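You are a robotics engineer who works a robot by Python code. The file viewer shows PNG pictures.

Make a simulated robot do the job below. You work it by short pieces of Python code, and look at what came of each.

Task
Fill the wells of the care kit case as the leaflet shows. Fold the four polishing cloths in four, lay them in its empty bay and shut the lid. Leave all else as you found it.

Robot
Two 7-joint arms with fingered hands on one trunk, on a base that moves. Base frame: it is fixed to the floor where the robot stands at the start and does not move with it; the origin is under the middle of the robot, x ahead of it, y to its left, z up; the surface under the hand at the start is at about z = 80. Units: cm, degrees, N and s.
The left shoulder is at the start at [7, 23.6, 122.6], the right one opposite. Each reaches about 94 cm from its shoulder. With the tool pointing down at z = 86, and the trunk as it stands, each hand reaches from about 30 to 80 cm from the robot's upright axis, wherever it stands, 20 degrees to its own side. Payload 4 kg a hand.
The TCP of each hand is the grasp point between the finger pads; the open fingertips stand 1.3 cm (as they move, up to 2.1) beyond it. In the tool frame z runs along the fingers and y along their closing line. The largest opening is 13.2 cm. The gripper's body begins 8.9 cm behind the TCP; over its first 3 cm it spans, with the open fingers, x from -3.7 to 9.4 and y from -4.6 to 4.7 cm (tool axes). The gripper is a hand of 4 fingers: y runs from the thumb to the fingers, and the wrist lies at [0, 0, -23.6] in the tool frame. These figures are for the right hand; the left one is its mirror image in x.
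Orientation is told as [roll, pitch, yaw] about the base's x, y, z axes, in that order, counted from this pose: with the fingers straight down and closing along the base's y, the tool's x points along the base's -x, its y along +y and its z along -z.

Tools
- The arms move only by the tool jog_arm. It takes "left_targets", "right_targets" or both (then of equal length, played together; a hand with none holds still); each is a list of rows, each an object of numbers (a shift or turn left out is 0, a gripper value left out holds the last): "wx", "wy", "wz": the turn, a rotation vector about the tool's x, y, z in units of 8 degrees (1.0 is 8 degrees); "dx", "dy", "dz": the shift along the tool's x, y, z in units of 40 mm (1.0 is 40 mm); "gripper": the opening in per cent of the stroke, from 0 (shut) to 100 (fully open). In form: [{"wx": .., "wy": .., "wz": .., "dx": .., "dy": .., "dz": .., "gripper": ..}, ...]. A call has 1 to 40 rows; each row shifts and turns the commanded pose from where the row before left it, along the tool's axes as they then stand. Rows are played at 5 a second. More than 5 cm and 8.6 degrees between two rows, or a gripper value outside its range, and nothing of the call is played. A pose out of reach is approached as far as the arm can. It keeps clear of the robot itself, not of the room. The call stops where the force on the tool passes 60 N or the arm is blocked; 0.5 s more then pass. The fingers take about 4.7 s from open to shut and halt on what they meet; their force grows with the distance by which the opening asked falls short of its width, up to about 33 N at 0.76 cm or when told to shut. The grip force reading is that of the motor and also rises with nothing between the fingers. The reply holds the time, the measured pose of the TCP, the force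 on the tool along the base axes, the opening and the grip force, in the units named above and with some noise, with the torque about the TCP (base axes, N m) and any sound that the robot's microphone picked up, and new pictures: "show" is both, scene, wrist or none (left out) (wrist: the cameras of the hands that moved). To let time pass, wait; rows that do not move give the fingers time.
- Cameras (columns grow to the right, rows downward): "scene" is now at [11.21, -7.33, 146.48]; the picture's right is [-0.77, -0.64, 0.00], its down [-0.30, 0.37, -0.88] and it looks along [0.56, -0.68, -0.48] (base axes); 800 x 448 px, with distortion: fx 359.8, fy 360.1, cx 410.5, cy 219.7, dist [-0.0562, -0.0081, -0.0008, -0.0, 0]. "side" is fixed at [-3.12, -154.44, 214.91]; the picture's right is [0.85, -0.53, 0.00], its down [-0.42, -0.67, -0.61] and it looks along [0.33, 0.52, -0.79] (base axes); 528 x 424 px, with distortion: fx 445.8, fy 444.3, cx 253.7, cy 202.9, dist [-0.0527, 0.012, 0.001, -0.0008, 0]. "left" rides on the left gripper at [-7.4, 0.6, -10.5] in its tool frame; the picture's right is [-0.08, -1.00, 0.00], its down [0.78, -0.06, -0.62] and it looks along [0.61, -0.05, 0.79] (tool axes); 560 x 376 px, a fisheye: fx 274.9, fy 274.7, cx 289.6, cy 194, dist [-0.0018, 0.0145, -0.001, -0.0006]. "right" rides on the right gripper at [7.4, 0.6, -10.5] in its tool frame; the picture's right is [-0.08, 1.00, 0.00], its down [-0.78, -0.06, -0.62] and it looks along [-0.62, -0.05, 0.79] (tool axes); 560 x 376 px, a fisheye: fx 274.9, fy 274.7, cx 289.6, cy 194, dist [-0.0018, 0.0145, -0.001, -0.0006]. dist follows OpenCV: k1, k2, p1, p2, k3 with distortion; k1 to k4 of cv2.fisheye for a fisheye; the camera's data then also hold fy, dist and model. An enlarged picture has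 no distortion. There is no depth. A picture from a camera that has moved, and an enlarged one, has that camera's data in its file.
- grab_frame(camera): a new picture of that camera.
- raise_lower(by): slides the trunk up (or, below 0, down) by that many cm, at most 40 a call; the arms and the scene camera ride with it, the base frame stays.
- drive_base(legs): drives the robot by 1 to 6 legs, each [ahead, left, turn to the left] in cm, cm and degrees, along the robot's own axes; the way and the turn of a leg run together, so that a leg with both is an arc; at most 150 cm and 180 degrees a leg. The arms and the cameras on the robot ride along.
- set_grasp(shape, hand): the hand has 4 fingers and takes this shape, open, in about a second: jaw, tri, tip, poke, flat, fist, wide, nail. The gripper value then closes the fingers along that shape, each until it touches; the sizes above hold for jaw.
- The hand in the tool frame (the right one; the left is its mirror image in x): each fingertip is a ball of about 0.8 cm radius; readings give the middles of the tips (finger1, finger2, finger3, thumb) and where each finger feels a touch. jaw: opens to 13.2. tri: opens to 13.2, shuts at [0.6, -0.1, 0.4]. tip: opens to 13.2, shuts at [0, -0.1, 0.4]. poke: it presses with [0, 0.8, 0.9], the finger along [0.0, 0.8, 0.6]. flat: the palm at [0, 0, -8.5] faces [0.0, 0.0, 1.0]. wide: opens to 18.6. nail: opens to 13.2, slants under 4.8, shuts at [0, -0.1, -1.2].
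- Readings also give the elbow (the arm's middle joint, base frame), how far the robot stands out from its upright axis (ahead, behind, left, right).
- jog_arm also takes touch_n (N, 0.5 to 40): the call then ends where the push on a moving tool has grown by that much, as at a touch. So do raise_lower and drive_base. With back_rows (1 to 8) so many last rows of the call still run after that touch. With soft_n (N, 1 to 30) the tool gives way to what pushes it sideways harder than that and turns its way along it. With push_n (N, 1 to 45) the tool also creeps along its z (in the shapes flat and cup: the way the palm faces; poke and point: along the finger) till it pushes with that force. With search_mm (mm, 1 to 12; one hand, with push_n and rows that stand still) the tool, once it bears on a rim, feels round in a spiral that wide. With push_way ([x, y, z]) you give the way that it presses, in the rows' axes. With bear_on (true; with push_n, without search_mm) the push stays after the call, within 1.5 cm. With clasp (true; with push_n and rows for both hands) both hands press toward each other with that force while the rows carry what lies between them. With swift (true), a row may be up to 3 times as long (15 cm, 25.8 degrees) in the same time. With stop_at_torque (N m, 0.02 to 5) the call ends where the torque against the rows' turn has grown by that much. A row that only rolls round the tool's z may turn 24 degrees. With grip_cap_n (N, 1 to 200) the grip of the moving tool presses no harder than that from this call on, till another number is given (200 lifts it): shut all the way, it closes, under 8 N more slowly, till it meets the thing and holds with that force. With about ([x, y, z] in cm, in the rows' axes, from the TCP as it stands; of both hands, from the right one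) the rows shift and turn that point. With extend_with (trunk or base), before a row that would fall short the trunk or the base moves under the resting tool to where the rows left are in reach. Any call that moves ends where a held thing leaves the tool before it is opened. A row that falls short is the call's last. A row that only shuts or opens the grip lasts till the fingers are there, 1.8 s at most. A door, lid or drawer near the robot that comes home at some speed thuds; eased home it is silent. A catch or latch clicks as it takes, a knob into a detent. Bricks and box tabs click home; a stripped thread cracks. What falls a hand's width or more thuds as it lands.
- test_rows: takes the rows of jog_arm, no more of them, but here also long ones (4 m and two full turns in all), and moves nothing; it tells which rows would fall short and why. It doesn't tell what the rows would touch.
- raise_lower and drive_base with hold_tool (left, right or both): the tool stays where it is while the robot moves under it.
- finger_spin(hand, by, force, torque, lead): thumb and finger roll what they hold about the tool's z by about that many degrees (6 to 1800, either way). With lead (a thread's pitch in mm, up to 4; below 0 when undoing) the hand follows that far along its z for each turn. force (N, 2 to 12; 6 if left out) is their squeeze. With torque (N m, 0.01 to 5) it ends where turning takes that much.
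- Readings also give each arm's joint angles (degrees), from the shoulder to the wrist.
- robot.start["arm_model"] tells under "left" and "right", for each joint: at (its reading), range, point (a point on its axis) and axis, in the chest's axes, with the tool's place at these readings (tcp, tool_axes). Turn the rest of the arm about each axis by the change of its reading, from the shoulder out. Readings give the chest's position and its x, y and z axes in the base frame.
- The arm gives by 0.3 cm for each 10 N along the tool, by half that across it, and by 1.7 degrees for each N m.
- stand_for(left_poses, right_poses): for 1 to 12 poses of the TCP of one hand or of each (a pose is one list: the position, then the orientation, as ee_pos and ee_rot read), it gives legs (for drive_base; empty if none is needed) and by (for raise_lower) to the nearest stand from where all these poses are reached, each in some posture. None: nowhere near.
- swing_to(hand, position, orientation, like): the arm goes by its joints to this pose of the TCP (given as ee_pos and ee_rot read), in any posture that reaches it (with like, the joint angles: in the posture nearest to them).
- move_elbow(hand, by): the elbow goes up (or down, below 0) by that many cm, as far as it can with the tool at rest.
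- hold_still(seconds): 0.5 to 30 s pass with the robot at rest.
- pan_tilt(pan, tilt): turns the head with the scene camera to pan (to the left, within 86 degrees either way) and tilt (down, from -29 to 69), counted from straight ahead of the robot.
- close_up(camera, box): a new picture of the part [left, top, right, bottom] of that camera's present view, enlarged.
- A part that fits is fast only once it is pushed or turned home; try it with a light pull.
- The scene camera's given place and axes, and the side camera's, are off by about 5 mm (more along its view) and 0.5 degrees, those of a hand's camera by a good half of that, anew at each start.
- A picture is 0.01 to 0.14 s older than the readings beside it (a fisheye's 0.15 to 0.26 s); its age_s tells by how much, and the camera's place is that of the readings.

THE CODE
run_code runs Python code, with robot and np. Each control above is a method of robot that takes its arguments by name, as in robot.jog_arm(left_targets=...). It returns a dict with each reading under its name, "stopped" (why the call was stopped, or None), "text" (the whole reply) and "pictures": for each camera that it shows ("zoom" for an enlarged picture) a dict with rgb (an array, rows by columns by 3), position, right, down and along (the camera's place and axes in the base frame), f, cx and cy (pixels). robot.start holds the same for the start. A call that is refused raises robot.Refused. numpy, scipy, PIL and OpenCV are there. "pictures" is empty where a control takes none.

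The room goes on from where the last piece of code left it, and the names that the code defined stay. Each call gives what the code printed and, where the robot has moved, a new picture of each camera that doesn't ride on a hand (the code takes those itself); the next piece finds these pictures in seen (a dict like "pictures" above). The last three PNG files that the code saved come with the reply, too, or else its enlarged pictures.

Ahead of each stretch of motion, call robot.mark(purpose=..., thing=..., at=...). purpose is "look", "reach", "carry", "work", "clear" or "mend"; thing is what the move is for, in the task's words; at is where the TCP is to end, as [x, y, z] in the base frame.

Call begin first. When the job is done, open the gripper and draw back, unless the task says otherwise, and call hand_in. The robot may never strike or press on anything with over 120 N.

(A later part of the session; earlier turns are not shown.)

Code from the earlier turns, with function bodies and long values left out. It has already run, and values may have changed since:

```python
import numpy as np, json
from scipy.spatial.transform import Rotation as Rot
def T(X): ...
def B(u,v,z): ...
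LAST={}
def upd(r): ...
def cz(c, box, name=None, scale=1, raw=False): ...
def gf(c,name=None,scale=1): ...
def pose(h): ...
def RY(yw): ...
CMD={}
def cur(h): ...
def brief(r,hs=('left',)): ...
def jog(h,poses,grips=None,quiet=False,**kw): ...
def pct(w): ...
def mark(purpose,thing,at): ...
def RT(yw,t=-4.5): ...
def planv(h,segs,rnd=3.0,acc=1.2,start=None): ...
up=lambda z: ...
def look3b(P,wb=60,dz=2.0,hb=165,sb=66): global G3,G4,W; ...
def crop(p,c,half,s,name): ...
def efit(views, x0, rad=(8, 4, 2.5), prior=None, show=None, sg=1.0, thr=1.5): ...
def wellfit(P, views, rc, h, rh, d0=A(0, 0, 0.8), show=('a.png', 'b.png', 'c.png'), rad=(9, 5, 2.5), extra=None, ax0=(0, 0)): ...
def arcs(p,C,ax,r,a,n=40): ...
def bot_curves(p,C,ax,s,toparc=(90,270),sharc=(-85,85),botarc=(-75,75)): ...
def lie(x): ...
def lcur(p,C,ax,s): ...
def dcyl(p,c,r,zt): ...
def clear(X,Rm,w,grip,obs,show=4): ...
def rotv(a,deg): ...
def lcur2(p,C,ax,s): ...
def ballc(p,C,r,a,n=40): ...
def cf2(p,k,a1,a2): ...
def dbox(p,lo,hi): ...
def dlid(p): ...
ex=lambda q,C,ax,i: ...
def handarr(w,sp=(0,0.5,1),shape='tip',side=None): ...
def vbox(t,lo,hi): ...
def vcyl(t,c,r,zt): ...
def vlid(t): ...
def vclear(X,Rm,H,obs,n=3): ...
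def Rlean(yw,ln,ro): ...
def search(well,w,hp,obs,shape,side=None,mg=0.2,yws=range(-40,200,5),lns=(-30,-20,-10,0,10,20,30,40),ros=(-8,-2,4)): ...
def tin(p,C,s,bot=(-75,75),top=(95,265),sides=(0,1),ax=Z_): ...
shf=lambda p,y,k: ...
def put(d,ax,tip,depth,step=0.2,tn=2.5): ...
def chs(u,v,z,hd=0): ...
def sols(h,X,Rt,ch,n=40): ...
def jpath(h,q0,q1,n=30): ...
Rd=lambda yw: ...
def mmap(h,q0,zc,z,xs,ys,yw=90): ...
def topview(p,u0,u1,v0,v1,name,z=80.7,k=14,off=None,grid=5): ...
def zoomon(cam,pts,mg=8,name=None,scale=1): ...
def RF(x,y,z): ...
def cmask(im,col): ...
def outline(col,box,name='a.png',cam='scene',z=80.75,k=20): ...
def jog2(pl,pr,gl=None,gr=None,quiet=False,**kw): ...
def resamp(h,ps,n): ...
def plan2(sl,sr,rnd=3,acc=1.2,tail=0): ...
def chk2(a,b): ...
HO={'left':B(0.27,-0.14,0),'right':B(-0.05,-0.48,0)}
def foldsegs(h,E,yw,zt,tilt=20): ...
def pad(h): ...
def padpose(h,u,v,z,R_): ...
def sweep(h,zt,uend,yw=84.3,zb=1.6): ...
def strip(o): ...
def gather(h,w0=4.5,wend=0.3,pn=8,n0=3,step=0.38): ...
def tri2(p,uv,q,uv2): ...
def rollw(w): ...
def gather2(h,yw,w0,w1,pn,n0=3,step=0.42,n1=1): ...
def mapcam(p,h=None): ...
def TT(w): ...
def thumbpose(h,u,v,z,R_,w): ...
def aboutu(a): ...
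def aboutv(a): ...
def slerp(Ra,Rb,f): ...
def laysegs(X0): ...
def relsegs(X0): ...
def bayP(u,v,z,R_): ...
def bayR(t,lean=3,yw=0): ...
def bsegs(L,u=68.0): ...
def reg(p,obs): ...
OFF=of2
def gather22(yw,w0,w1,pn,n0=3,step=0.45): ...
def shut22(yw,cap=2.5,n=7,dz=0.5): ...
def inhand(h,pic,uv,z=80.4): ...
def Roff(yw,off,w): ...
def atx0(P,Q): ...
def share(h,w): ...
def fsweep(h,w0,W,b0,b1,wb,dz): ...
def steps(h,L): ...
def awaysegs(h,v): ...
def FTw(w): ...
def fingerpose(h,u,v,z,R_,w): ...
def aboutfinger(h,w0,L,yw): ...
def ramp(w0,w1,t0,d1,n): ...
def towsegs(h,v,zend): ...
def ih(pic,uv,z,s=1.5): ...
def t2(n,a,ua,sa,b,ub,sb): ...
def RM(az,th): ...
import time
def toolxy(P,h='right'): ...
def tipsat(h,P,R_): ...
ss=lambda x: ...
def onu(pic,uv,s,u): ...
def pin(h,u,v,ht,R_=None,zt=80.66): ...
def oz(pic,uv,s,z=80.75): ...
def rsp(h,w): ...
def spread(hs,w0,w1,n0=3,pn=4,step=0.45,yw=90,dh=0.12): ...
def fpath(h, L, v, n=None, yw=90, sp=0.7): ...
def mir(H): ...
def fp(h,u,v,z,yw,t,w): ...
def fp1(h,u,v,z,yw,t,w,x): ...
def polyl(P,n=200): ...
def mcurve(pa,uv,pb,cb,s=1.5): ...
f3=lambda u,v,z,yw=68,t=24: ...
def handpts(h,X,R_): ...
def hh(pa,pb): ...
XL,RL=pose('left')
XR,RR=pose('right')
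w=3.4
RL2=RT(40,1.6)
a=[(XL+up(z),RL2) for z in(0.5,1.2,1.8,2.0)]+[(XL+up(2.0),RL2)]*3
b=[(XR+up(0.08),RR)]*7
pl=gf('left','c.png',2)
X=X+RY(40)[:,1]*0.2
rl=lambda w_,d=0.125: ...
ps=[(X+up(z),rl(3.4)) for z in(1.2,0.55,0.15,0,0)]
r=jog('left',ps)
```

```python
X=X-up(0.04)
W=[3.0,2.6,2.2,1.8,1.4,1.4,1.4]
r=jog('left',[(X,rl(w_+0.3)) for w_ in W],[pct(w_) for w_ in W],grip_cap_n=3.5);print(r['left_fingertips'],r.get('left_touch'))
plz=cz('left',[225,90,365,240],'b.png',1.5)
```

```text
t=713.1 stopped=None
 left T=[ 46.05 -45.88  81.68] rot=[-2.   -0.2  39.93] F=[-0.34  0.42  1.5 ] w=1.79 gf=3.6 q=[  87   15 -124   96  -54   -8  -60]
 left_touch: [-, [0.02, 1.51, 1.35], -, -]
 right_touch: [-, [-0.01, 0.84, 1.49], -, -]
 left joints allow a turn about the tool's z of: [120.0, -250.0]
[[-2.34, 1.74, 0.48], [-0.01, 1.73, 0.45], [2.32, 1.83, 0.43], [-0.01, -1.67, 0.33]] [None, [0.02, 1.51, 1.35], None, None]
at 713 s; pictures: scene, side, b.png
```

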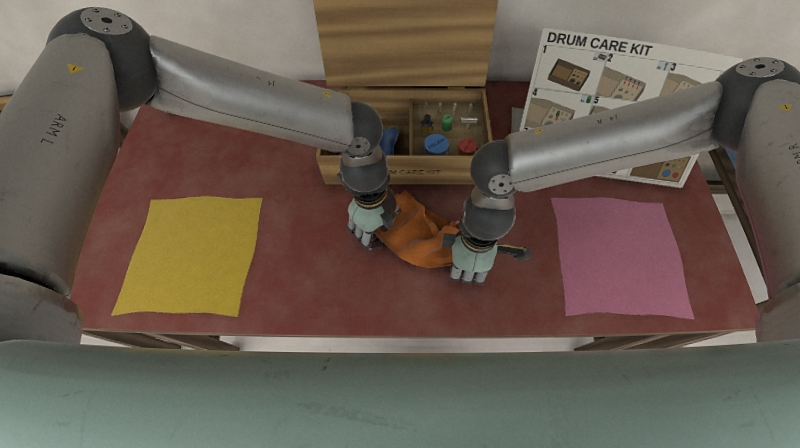

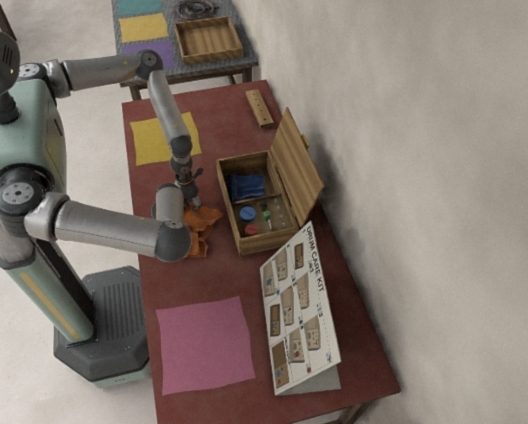

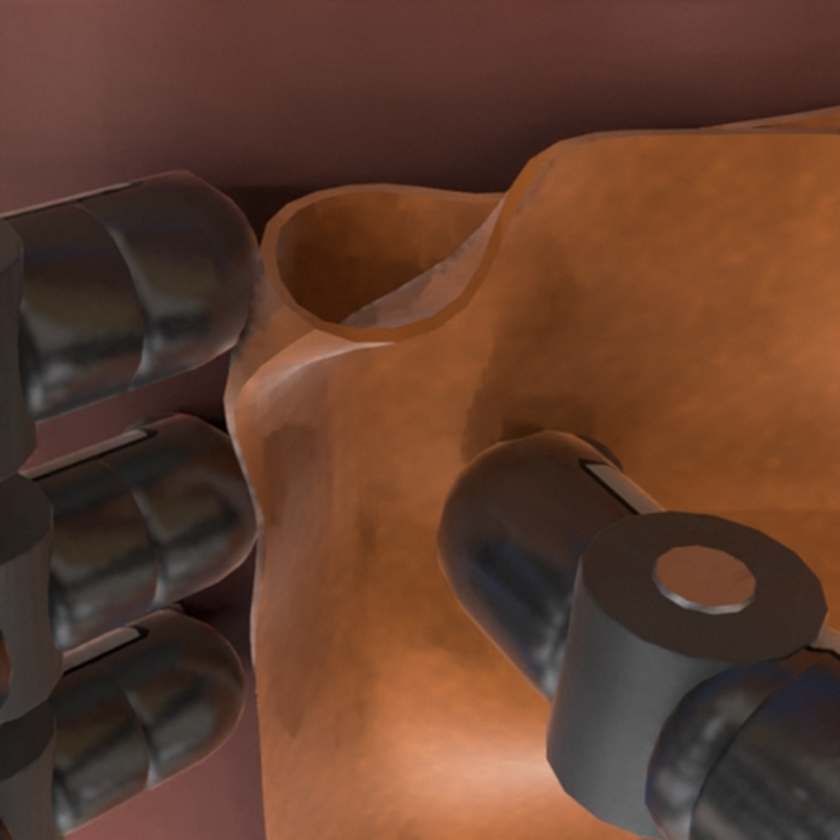

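```python
X=X+up(0.03)
r=jog('left',[(X,RT(40,2.0))]*7,[0]+[None]*6,grip_cap_n=5);print(r['left_fingertips'],r.get('left_touch'))
plz=cz('left',[225,90,365,240],'b.png',1.5)
```

```text
t=715.4 stopped=None
 left T=[ 46.09 -45.87  81.68] rot=[-2.1  -0.2  39.93] F=[-0.6   0.23  1.1 ] w=0.7 gf=5.2 q=[  87   15 -124   96  -54   -8  -60]
 right_touch: [-, [-0.01, 0.93, 1.48], -, -]
 left joints allow a turn about the tool's z of: [120.0, -250.0]
[[-2.27, 0.98, 0.47], [0.03, 1.06, 0.54], [2.31, 0.99, 0.4], [-0.04, -0.91, 0.24]] None
at 716 s; pictures: scene, side, b.png
```

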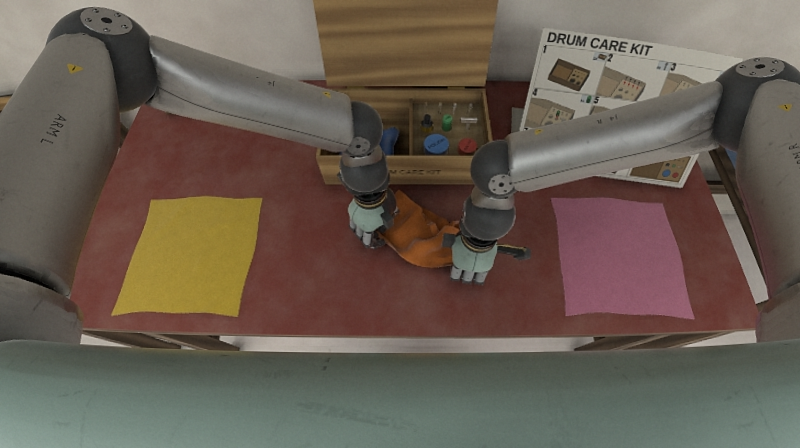

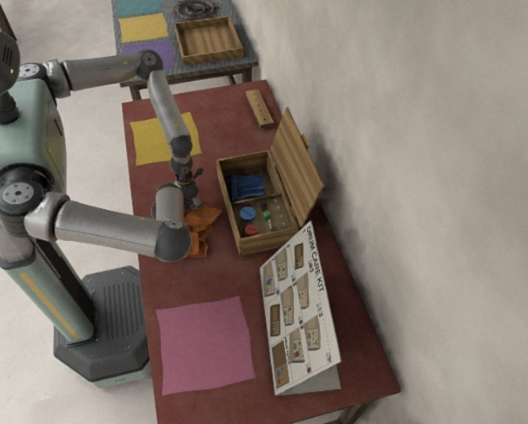

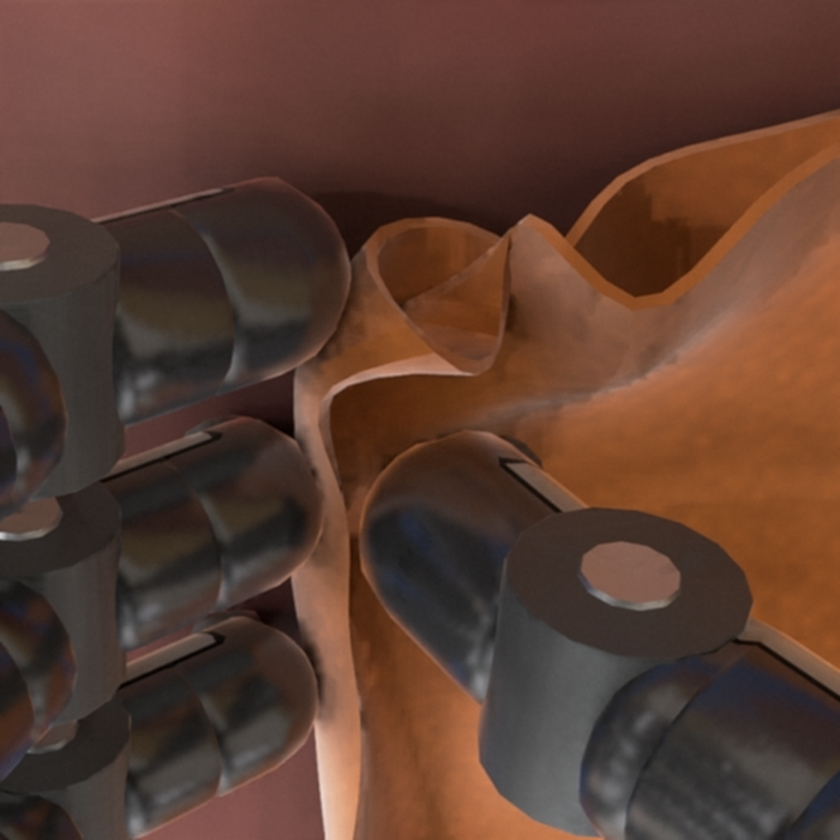

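```python
XL,RL=cur('left');XR,RR=cur('right')
zs=[0.08,0.16,0.24,0.35,0.6,1.0,1.6,2.3,3.0,3.4]
mark('mend','orange polishing cloth',XL+up(3.4))
r=jog2([(XL+up(z),RL) for z in zs],[(XR+up(z),RR) for z in zs],grip_cap_n=5)
print(LAST['left_fingertips'],LAST['right_fingertips'])
pl=gf('left','c.png',2);p=gf('right','b.png',2)
```

```text
t=718.6 stopped=None
 left T=[ 46.15 -45.84  85.07] rot=[-2.   -0.2  39.93] F=[-0.91  0.23  0.2 ] w=0.67 gf=4.7 q=[  90   17 -122  100  -57   -6  -58]
 right T=[ 38.07 -63.68  84.91] rot=[-2.4   0.   81.83] F=[-0.12  0.38 -0.3 ] w=0.0 gf=5.2 q=[  84   27 -116  117  -66  -20    6]
 left joints allow a turn about the tool's z of: [120.0, -240.0]
 right joints allow a turn about the tool's z of: [170.0, -190.0]
[[-2.24, 0.86, 0.37], [0.01, 0.99, 0.52], [2.33, 0.89, 0.39], [0.02, -0.8, 0.02]] [[2.27, 0.62, 0.34], [0.09, 1.07, 0.68], [-2.31, 0.56, 0.56], [0.02, -0.64, 0.22]]
at 719 s; pictures: scene, side, c.png, b.png
```

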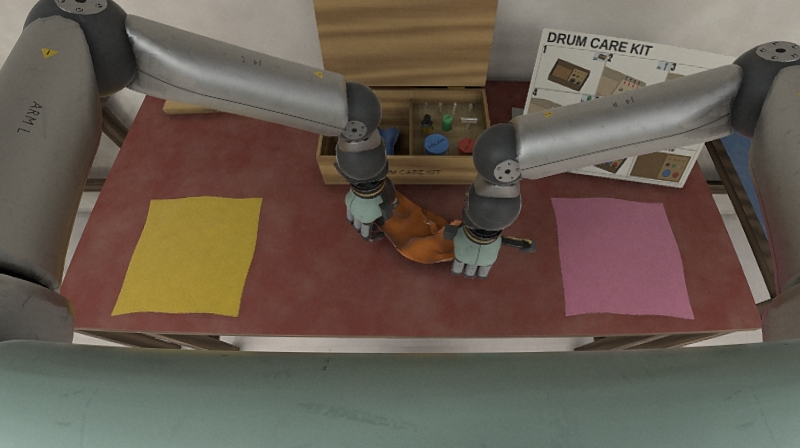

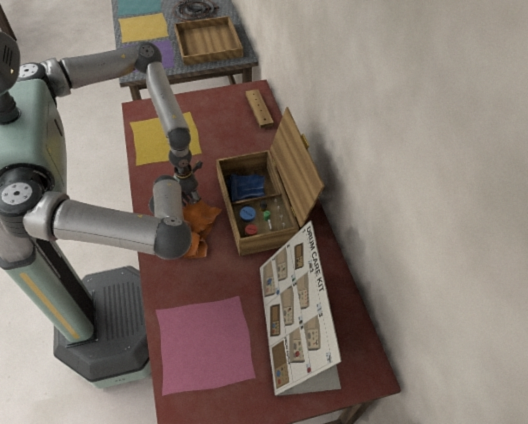

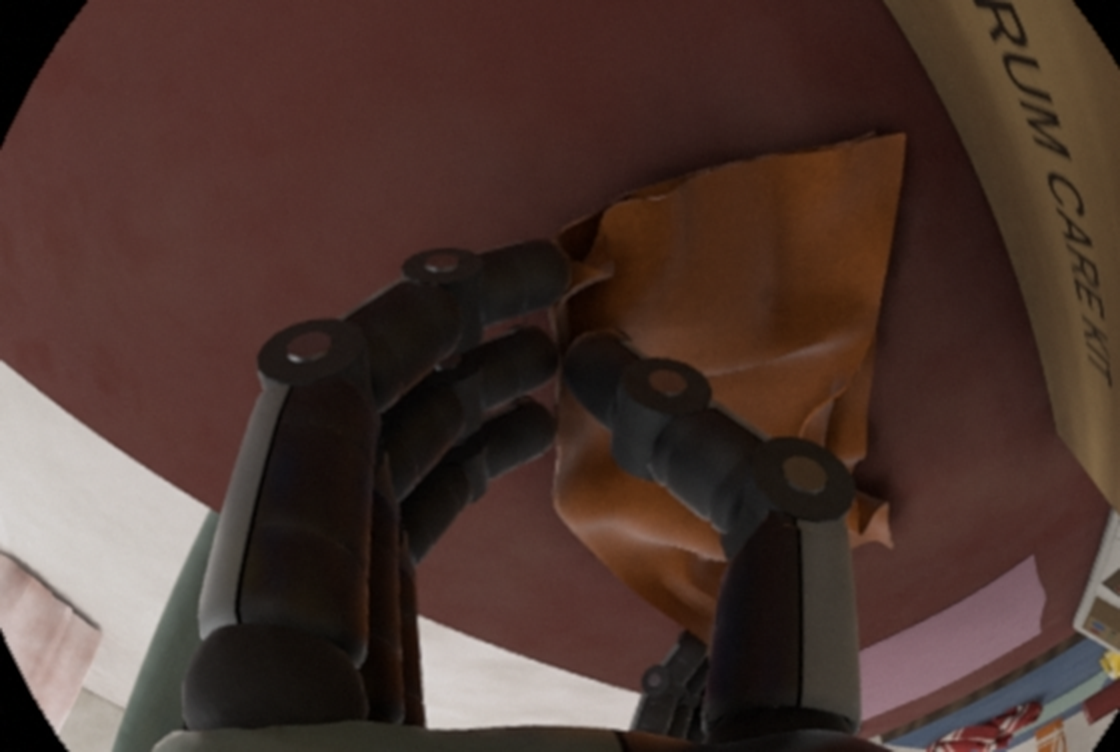

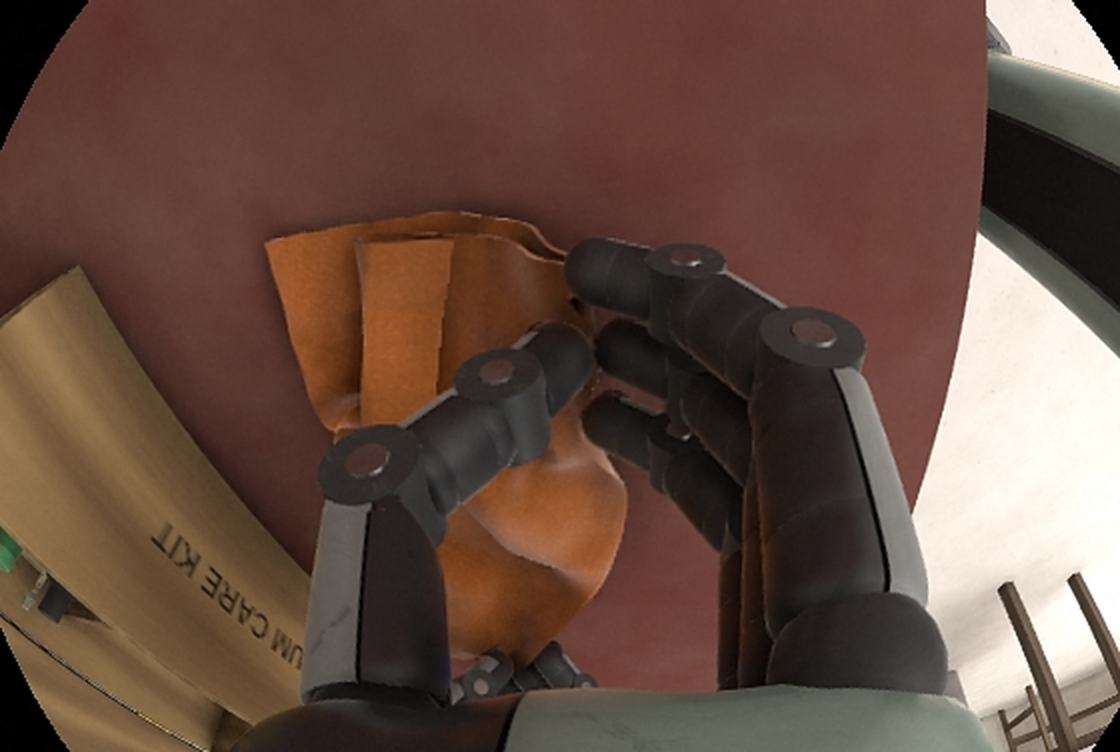

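```python
vl,vr=-38.3,-59.0
a,b=plan2([(pin('left',45.5,-42,10,RY(62)),RY(62),1.8),(pin('left',45,vl,17.5),RY(90),1.8)],[(pin('right',41,-61.3,10,RY(86)),RY(86),1.8),(pin('right',45,vr,17.5),RY(90),1.8)],rnd=3,acc=0.5,tail=2)
print(len(a),chk2(a,b),[round(np.linalg.norm(x[0]-y[0]),1) for x,y in zip(a,b)][::3])
mark('mend','orange polishing cloth',a[-1][0])
r=jog2(a,b);time.sleep(1.0)
pl=gf('left','c.png',2);p=gf('right','b.png',2)
p1=zoomon('scene',[B(36,-32,80.7),B(36,-66,80.7),B(54,-32,80.7),B(54,-66,80.7),B(45,-38,100),B(45,-60,100)],name='a.png',scale=1.2)
```

```text
21 True [np.float64(19.6), np.float64(19.9), np.float64(20.1), np.float64(20.2), np.float64(20.3), np.float64(20.7), np.float64(21.0)]
t=723.2 stopped=None
 left T=[ 45.25 -39.24  98.32] rot=[ 0.1   0.2  90.23] F=[-0.54  0.04  0.  ] w=0.58 gf=5.2 q=[ 105   31 -115  116  -69    4   -7]
 right T=[ 44.87 -60.26  98.25] rot=[-0.3   0.1  89.83] F=[ 0.1   0.35 -0.4 ] w=0.0 gf=4.5 q=[ 104   22 -113  112  -68    5   -1]
 left joints allow a turn about the tool's z of: [170.0, -180.0]
 right joints allow a turn about the tool's z of: [170.0, -180.0]
at 725 s; pictures: scene, side, c.png, b.png, a.png
```

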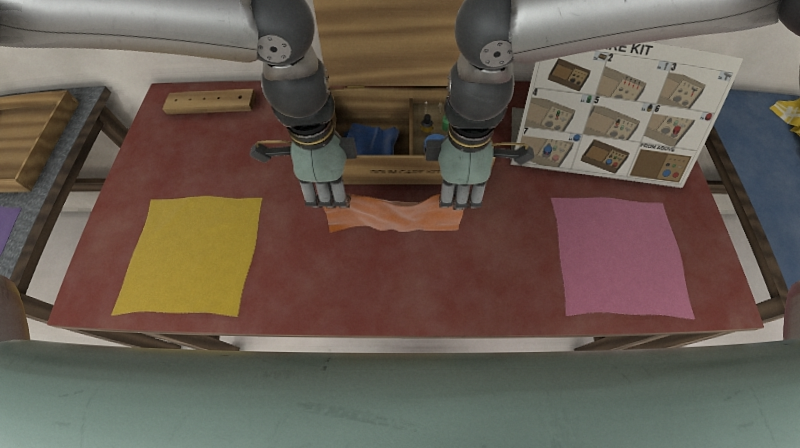

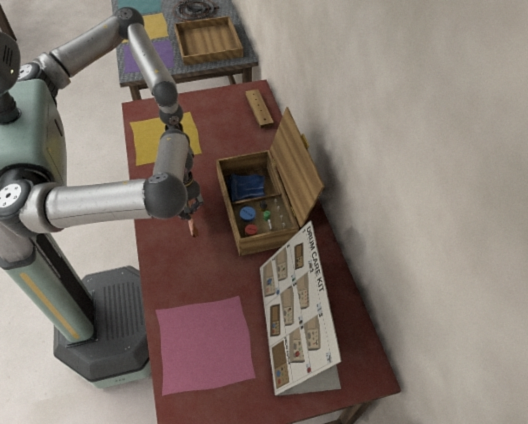

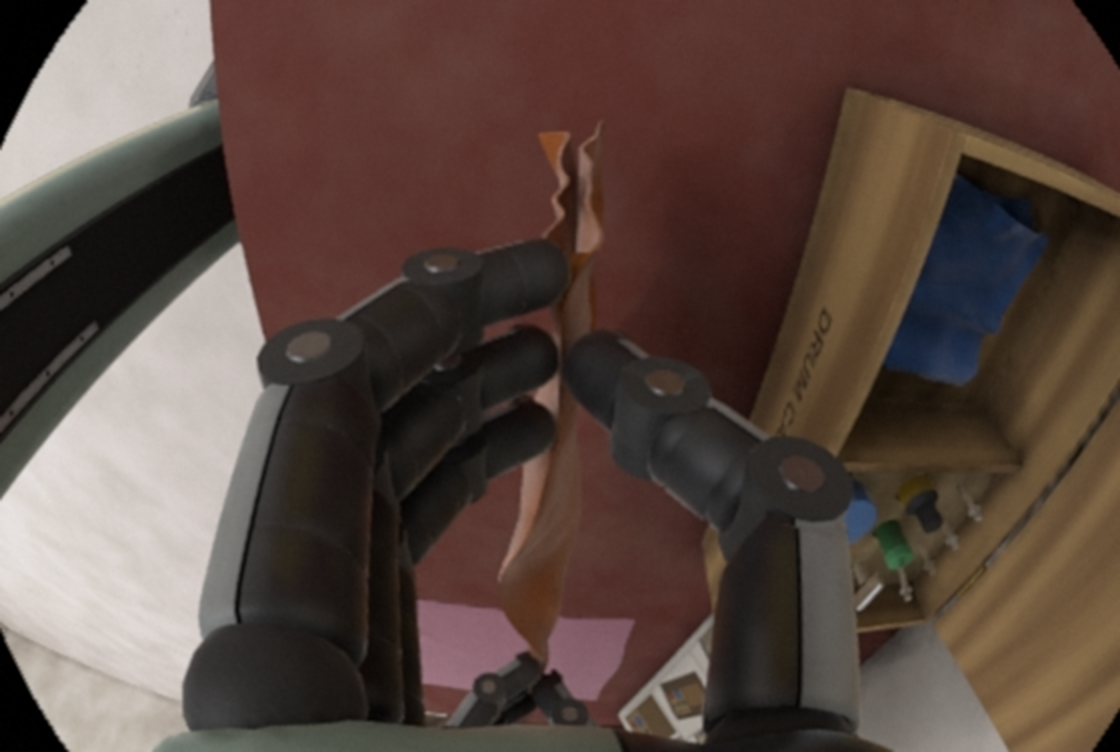

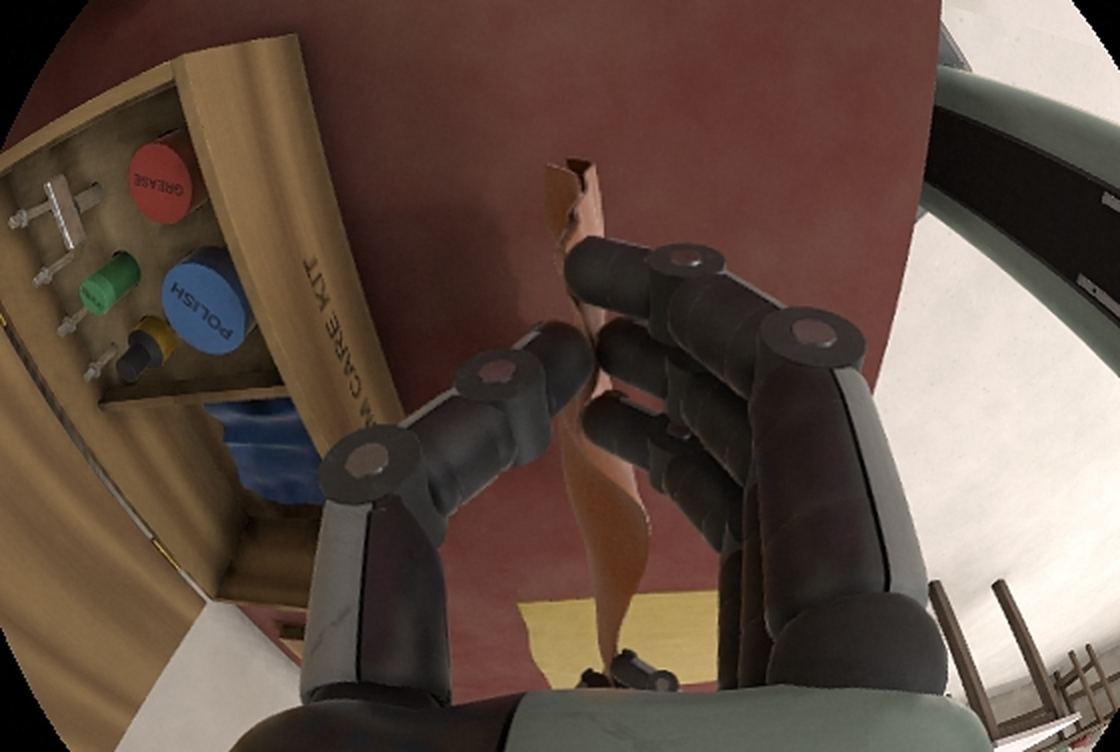

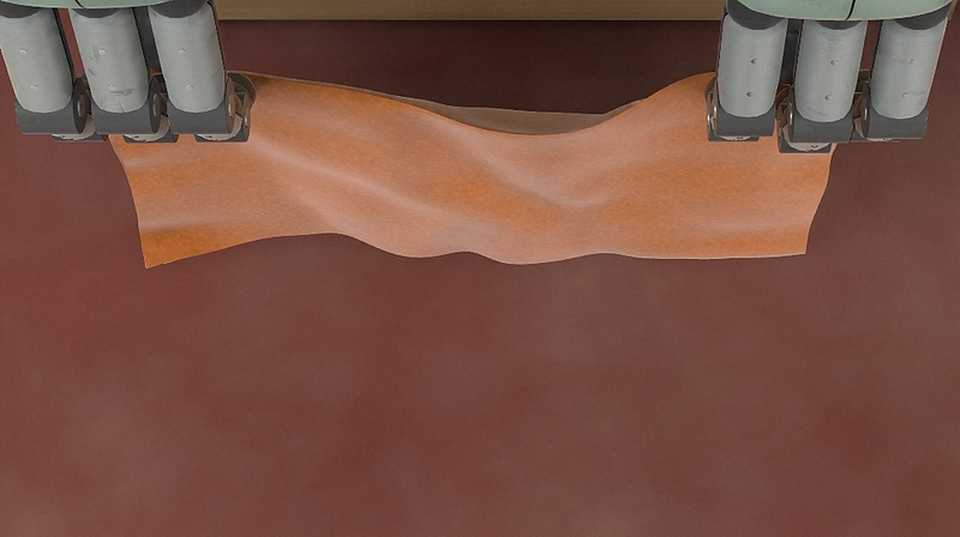

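```python
S=mapcam(p1);L_=mapcam(pl,'left');Rr=mapcam(p,'right')
t2('FL near',S,(146,268),1.2,L_,(539,134),2);t2('FR near',S,(806,253),1.2,Rr,(567,160),2)
pz=cz('right',[250,65,330,145],'a.png',1.5);plz=cz('left',[245,50,325,140],'b.png',1.5)
p2=zoomon('side',[B(41,-56,83),B(41,-64,83),B(49,-56,83),B(49,-64,83),B(45,-60,96)],name='c.png',scale=1.5)
```

```text
FL near [ 43.31 -35.24  86.56] 0.18
FR near [ 44.76 -61.27  84.84] 0.86
at 726 s; pictures: a.png, b.png, c.png
```

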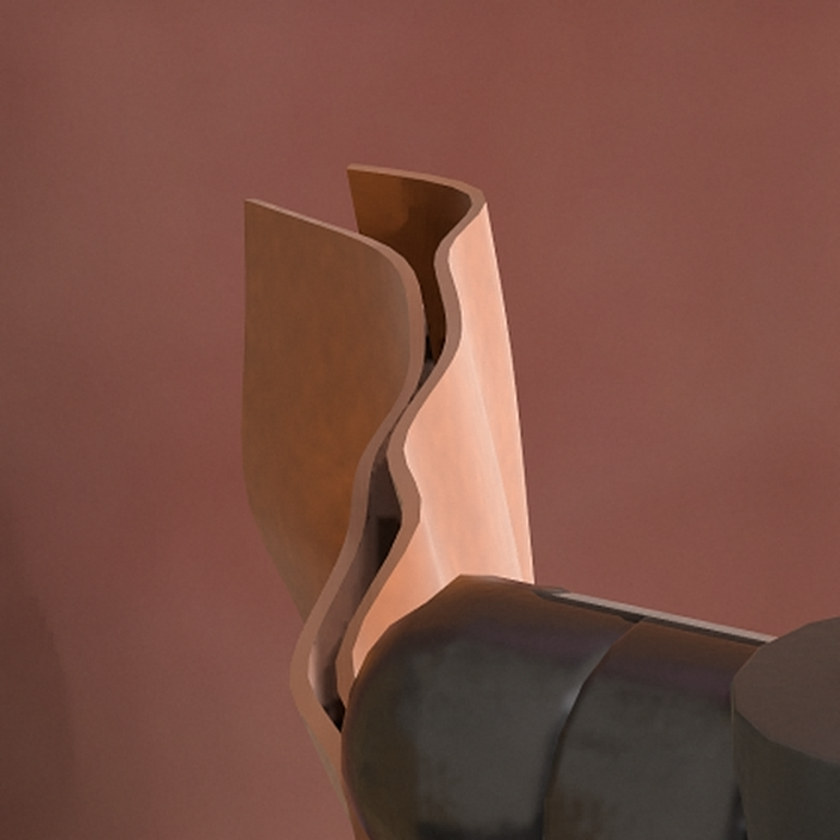

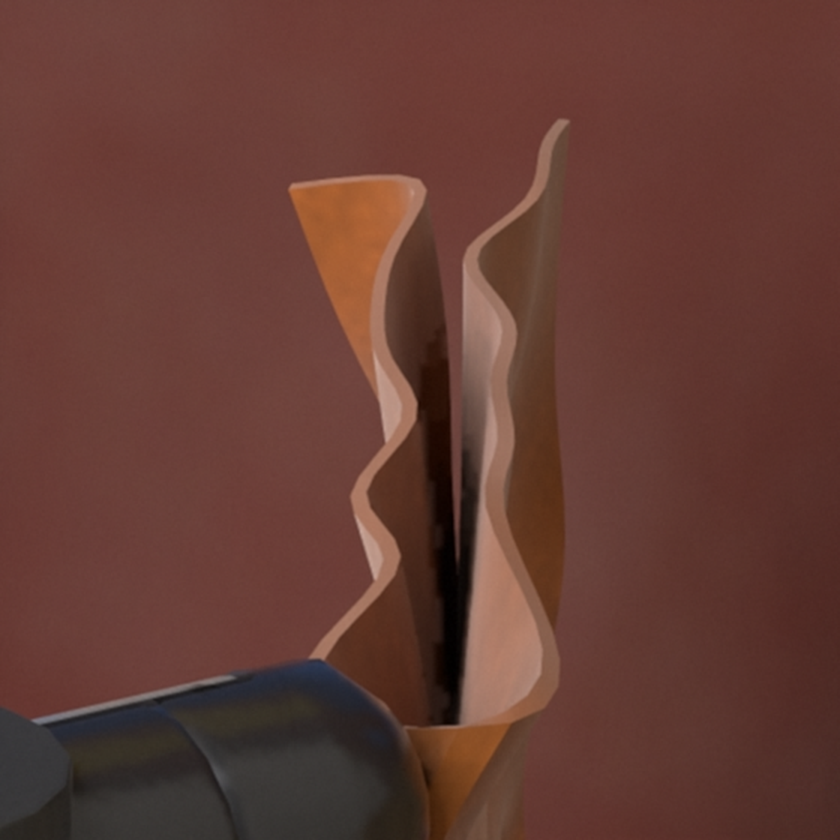

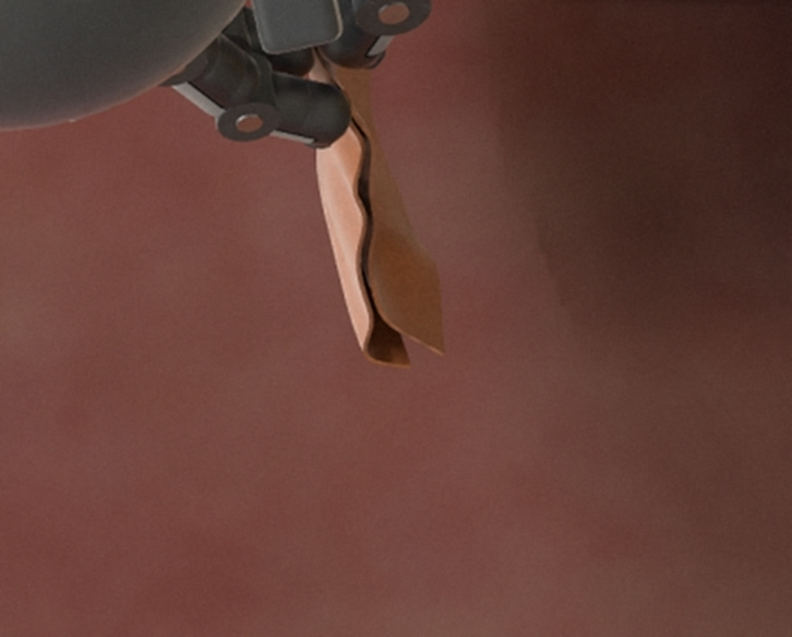

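```python
vl,vr=-38.1,-59.3
path=[(47.2,15.2,0,1.2),(44.2,12.3,3,1.2),(34.6,3.2,14,1.3),(32.6,1.35,18,0.9)]
a,b=plan2([(pin('left',u,vl,ht,RT(90,t)),RT(90,t),s) for u,ht,t,s in path],[(pin('right',u,vr,ht,RT(90,t)),RT(90,t),s) for u,ht,t,s in path],rnd=1.5,acc=0.5,tail=1)
print(len(a),chk2(a,b))
mark('carry','orange polishing cloth',a[-1][0])
r=jog2(a,b)
pl=gf('left','c.png',2);p=gf('right','b.png',2)
p1=zoomon('scene',[B(28,-32,80.7),B(28,-66,80.7),B(50,-32,80.7),B(50,-66,80.7)],name='a.png',scale=1.2)
```

```text
23 True
t=730.8 stopped=None
 left T=[ 32.74 -39.01  82.15] rot=[-18.     0.1   90.03] F=[-0.7  -0.12  0.2 ] w=0.58 gf=4.7 q=[  78   24 -128  129  -65  -52   12]
 right T=[ 32.34 -60.45  82.04] rot=[-18.1   -0.1   89.93] F=[0.23 0.28 0.3 ] w=0.0 gf=4.9 q=[  81    8 -130  125  -68  -46   27]
 left joints allow a turn about the tool's z of: [190.0, -170.0]
 right joints allow a turn about the tool's z of: [150.0, -200.0]
at 731 s; pictures: scene, side, c.png, b.png, a.png
```

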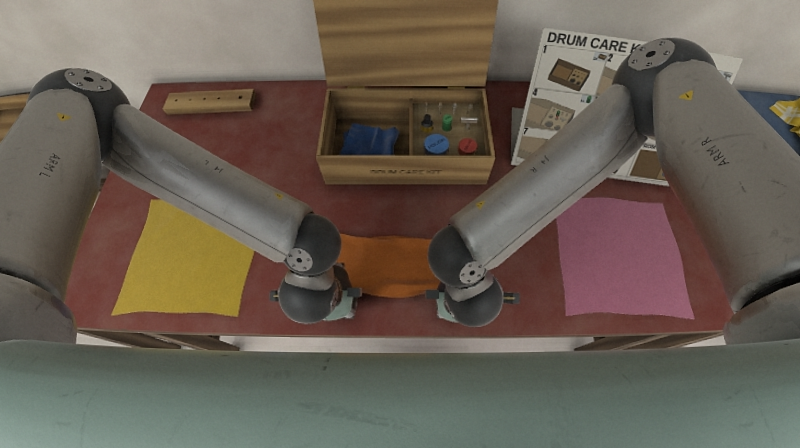

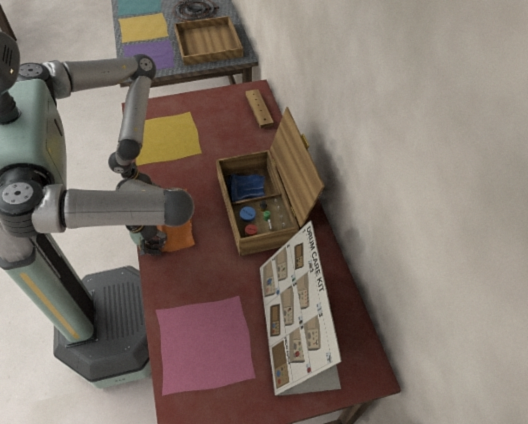

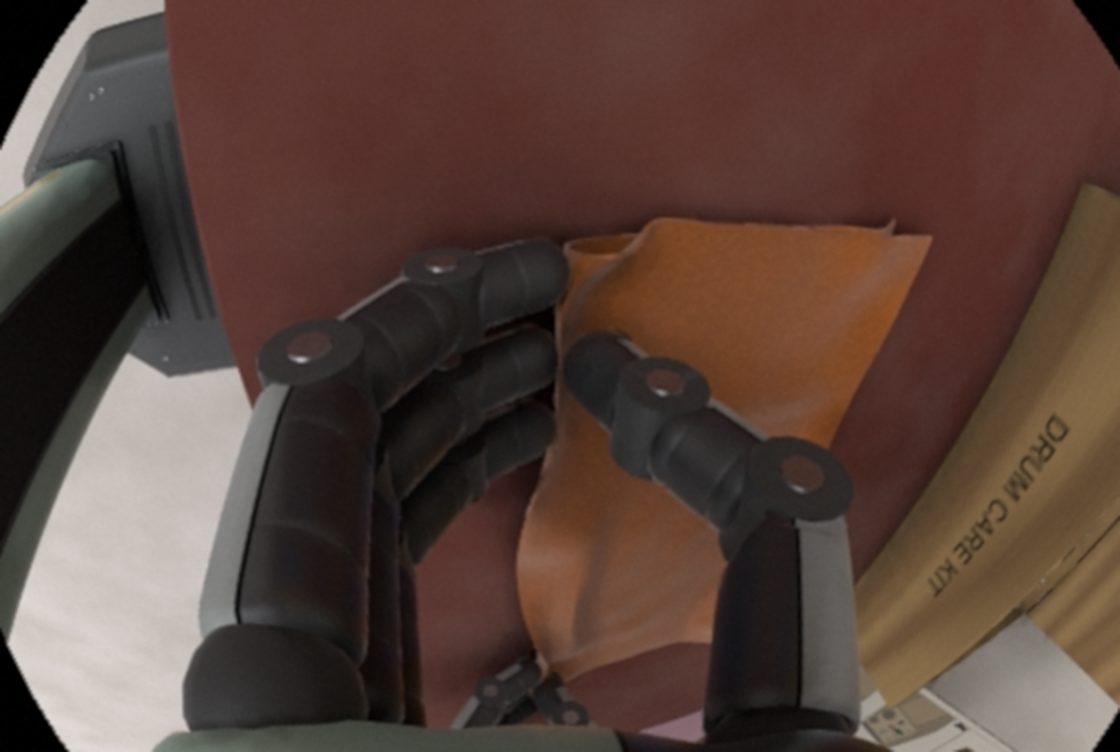

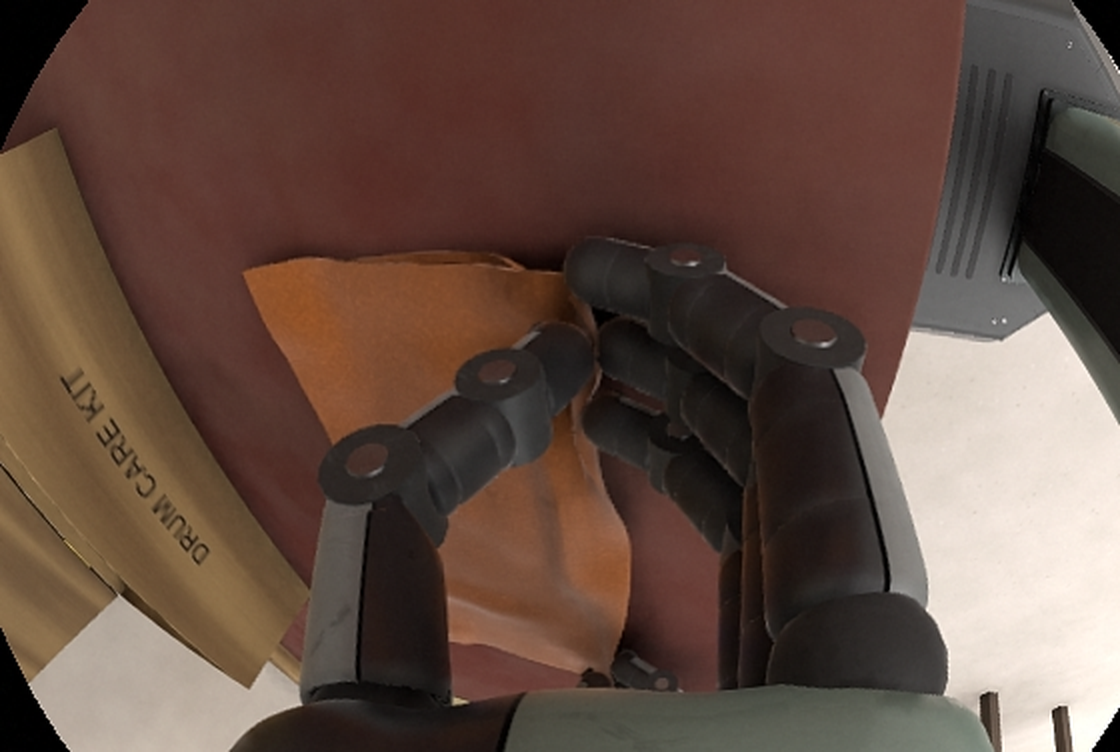

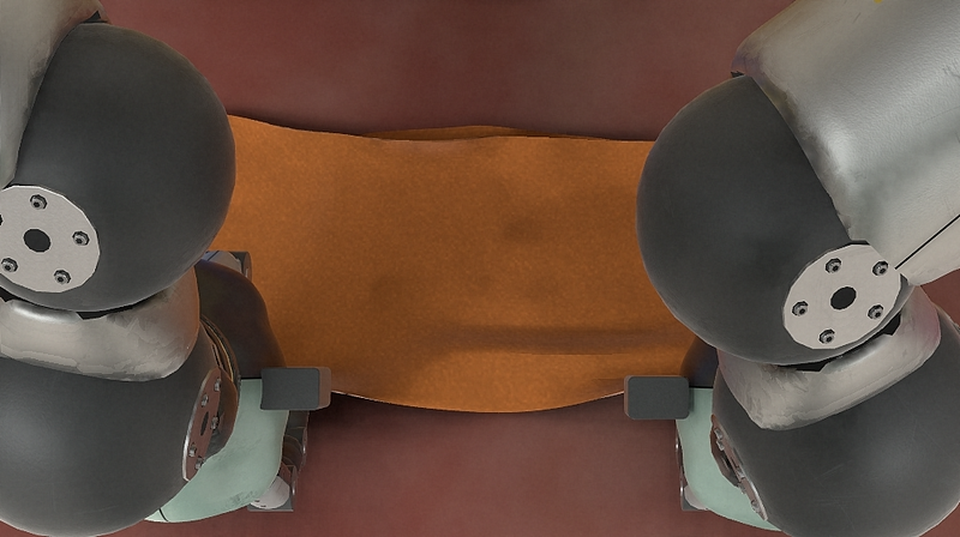

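```python
S=mapcam(p1);L_=mapcam(pl,'left');Rr=mapcam(p,'right')
print('left',[oz(L_,uv,2,80.9).tolist() for uv in((600,237),(670,219),(780,224),(932,237),(893,220))])
print('right',[oz(Rr,uv,2,80.9).tolist() for uv in((520,266),(450,251),(320,258),(243,272))])
print('far',[oz(S,uv,1.2,81).tolist() for uv in((230,115),(350,134),(480,126),(480,138),(650,141))])
print('fold',[oz(S,uv,1.2,81.3).tolist() for uv in((335,392),(420,408),(490,413),(560,407),(620,395))])
```

```text
left [[33.6, -35.34, 80.9], [35.4, -34.91, 80.9], [38.92, -35.02, 80.9], [46.34, -35.19, 80.9], [43.76, -34.68, 80.9]]
right [[34.34, -61.05, 80.9], [36.37, -61.43, 80.9], [41.41, -61.22, 80.9], [45.88, -60.72, 80.9]]
far [[45.77, -36.13, 81.0], [44.78, -41.8, 81.0], [45.18, -47.84, 81.0], [44.56, -47.85, 81.0], [44.39, -55.75, 81.0]]
fold [[32.43, -41.88, 81.3], [31.73, -45.55, 81.3], [31.5, -48.55, 81.3], [31.76, -51.53, 81.3], [32.28, -54.11, 81.3]]
at 731 s; pictures: none, as the robot has not moved
```

```python
XL,RL=cur('left');XR,RR=cur('right')
G=B(38.3,-48.15,81.95)+OFF+HO['left'];R0=RT(0,rollw(7))
a=[(XL+up(0.15),RL),(XL+up(0.35),RL),(XL+up(0.6),RL)];b=[(XR+up(0.15),RR),(XR+up(0.35),RR),(XR+up(0.6),RR)]
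a+=planv('left',[(XL+B(-0.5,0,3.5),RT(90,12),1.6),(G+B(-2,4,8),RT(48,3),3.0),(G+up(4),R0,3.0)],rnd=2.5,acc=1.0,start=a[-1])
b+=planv('right',[(XR+B(-0.5,0,3.5),RT(90,12),1.6),(RF(40,-26,97),RY(90),3.0)],rnd=3,acc=1.0,start=b[-1])
n=max(len(a),len(b));a+=[a[-1]]*(n-len(a));b+=[b[-1]]*(n-len(b))
print(n,chk2(a,b))
gl=[pct(2.2)]+[None]*(n-1);gl[9]=pct(7);gr=[pct(2.2)]+[None]*(n-1)
mark('reach','orange polishing cloth',G)
r=jog2(a,b,gl,gr,grip_cap_n=200)
pl=gf('left','c.png',2)
p1=zoomon('scene',[B(28,-32,80.7),B(28,-66,80.7),B(50,-32,80.7),B(50,-66,80.7)],name='a.png',scale=1.2)
```

```text
26 True
t=736.2 stopped=None
 left T=[ 38.54 -49.14  85.98] rot=[ 1.    0.1  -0.17] F=[-0.38  0.2   0.1 ] w=6.98 gf=0.1 q=[  92    9 -123  109  -59   -8  -83]
 right T=[ 39.78 -78.64  96.91] rot=[ 0.8   0.   72.53] F=[0.52 0.69 0.1 ] w=2.18 gf=0.1 q=[ 107   54 -121  128  -70   -2   -2]
 left joints allow a turn about the tool's z of: [100.0, -260.0]
 right joints allow a turn about the tool's z of: [170.0, -170.0]
at 736 s; pictures: scene, side, c.png, a.png
```

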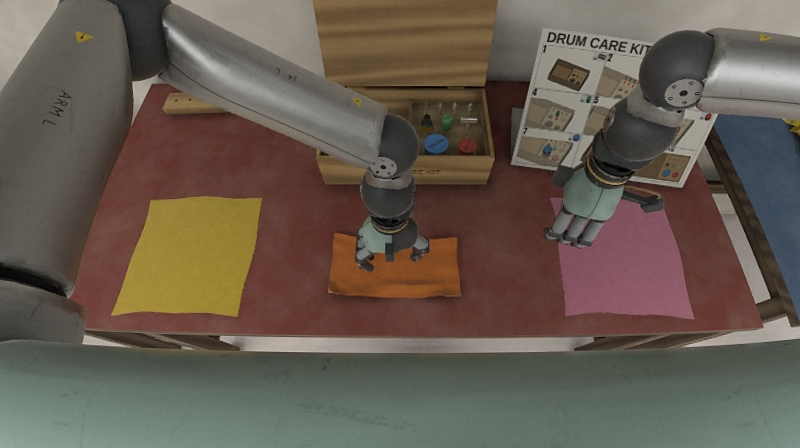

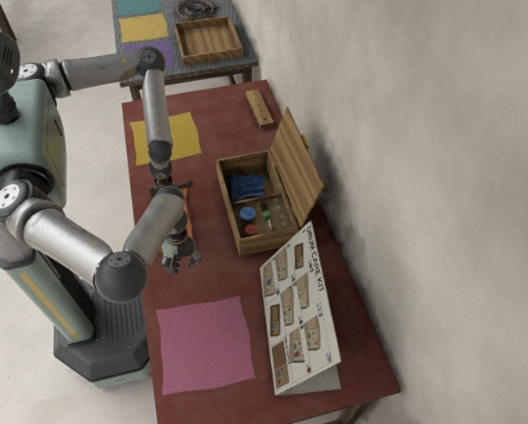

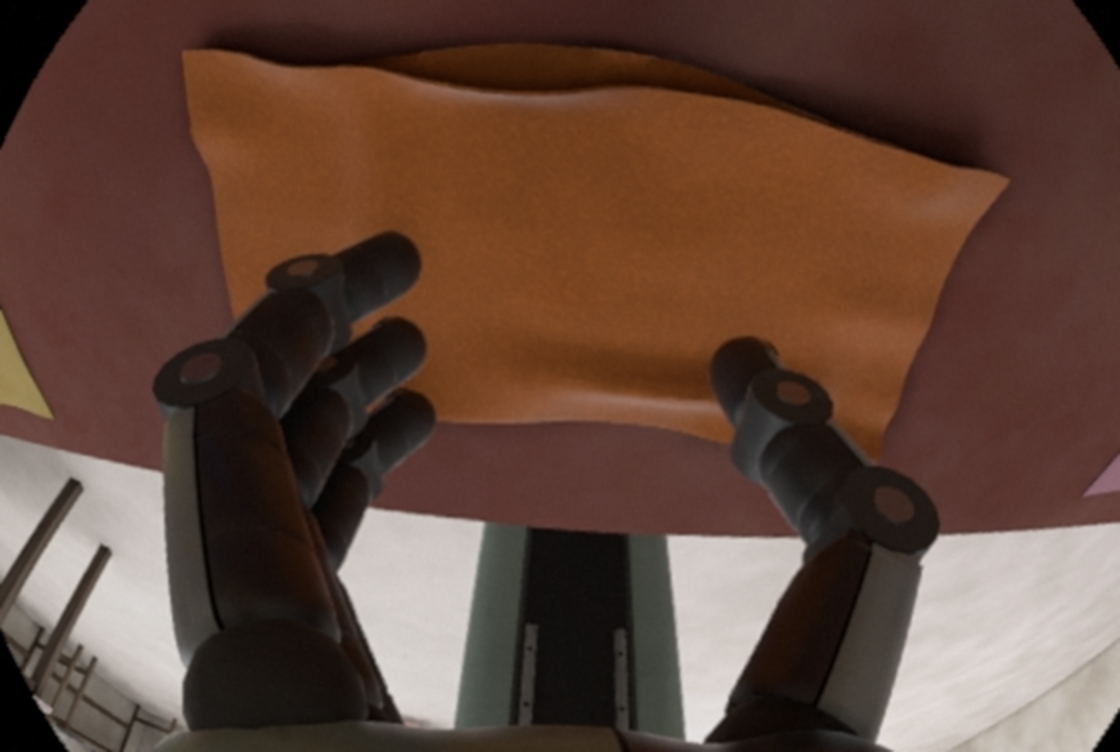

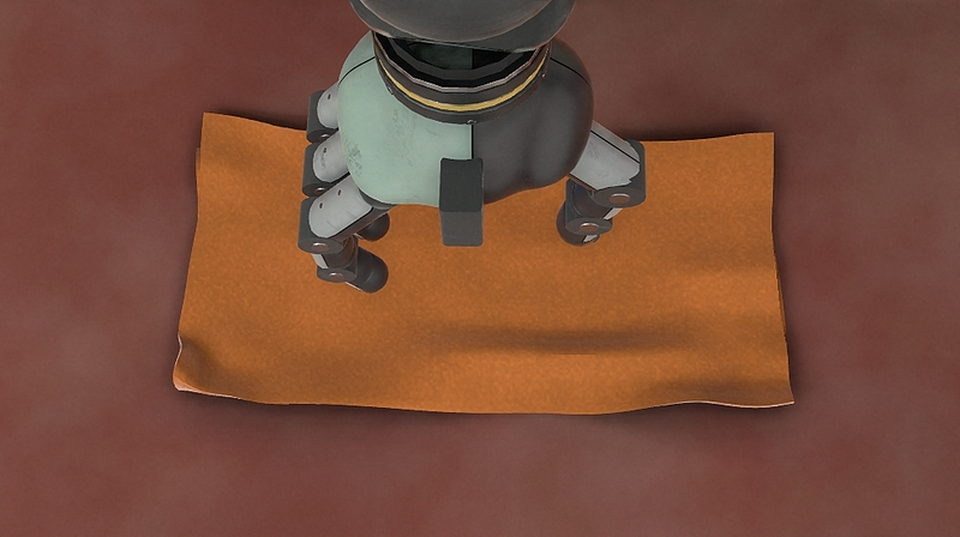

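```python
print(r['text'][:1500])
print([round(np.degrees((Rot.from_matrix(RY(90)).inv()*Rot.from_matrix(x[1])).magnitude()),1) for x in b])
print(np.degrees((Rot.from_matrix(pose('right')[1]).inv()*Rot.from_matrix(b[-1][1])).as_rotvec()))
S=mapcam(p1);L_=mapcam(pl,'left')
print([oz(S,uv,1.2,80.9).tolist() for uv in((203,113),(190,250),(174,385),(773,132),(777,260),(793,402),(490,413))])
print([oz(L_,uv,2,80.9).tolist() for uv in((183,51),(225,280),(1011,180),(925,340),(540,43),(560,421))])
```

```text
clock: 736.2
left_ee_pos: [21.85, -58.51, 85.98]
left_ee_rot: [1.0, 0.1, -17.8]
left_force: [-0.3, 0.3, 0.1]
left_torque: [-0.02, -0.06, 0.0]
left_width: 6.98
left_finger_force: 0.1
left_shape: jaw
left_fingertips: [[-2.32, 4.33, 0.54], [-0.01, 4.23, 0.46], [2.29, 4.16, 0.47], [0.05, -4.33, 0.4]]
left_joint angles: [92.2, 9.3, -123.0, 109.4, -59.1, -8.0, -82.9]
left_elbow: [31.71, -37.29, 132.42]
right_ee_pos: [14.09, -86.99, 96.91]
right_ee_rot: [0.8, 0.0, 54.9]
right_force: [0.7, 0.5, 0.1]
right_torque: [-0.07, 0.11, 0.0]
right_width: 2.18
right_finger_force: 0.1
right_shape: jaw
right_fingertips: [[2.26, 1.87, 0.54], [-0.03, 1.95, 0.47], [-2.29, 1.92, 0.43], [0.03, -2.08, 0.28]]
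right_joint angles: [107.1, 54.2, -121.1, 127.6, -70.5, -1.6, -2.3]
right_elbow: [-3.82, -106.49, 137.78]
left joints allow a turn about the tool's z of: [100.0, -260.0]
right joints allow a turn about the tool's z of: [170.0, -170.0]
trunk travel left (down, up): [-80.7, 13.3]
robot x, y, heading: [-16.05, -50.03, -17.8]
stands out: [49.0, 29.0, 34.0, 58.0]
chest position: [-16.0, -50.06, 132.85]
chest axes: [[0.9526, -0.3042, -0.0017], [0.3042, 0.9526, 0.0006], [0.0014, -0.0011, 1.0]]
head pan, tilt: [0.1, 62.0]
[np.float64(25.8), np.float64(25.8), np.float64(25.8), np.float64(24.8), np.float64(22.6), np.float64(20.2), np.float64(17.9), np.float64(15.8), np.float64(14.0), np.float64(12.5), np.float64(11.4), np.float64(10.1), np.float64(8.6), np.float64(7.0), np.float64(5.5), np.float64(4.0), np.float64(2.4), np.float64(1.1), np.float64(0.3), np.float64(0.0), np.float64(0.0), np.float64(0.0), np.float64(0.0), np.float64(0.0), np.float64(0.0), np.float64(0.0)]
[  0.79   0.17 -17.47]
[[45.94, -34.81, 80.9], [39.09, -34.89, 80.9], [32.87, -34.83, 80.9], [44.89, -61.51, 80.9], [38.56, -61.29, 80.9], [32.07, -61.57, 80.9], [31.61, -48.53, 80.9]]
[[45.93, -35.28, 80.9], [37.47, -35.29, 80.9], [44.1, -62.95, 80.9], [37.16, -61.91, 80.9], [45.29, -46.79, 80.9], [31.88, -48.15, 80.9]]
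at 736 s; pictures: none, as the robot has not moved
```

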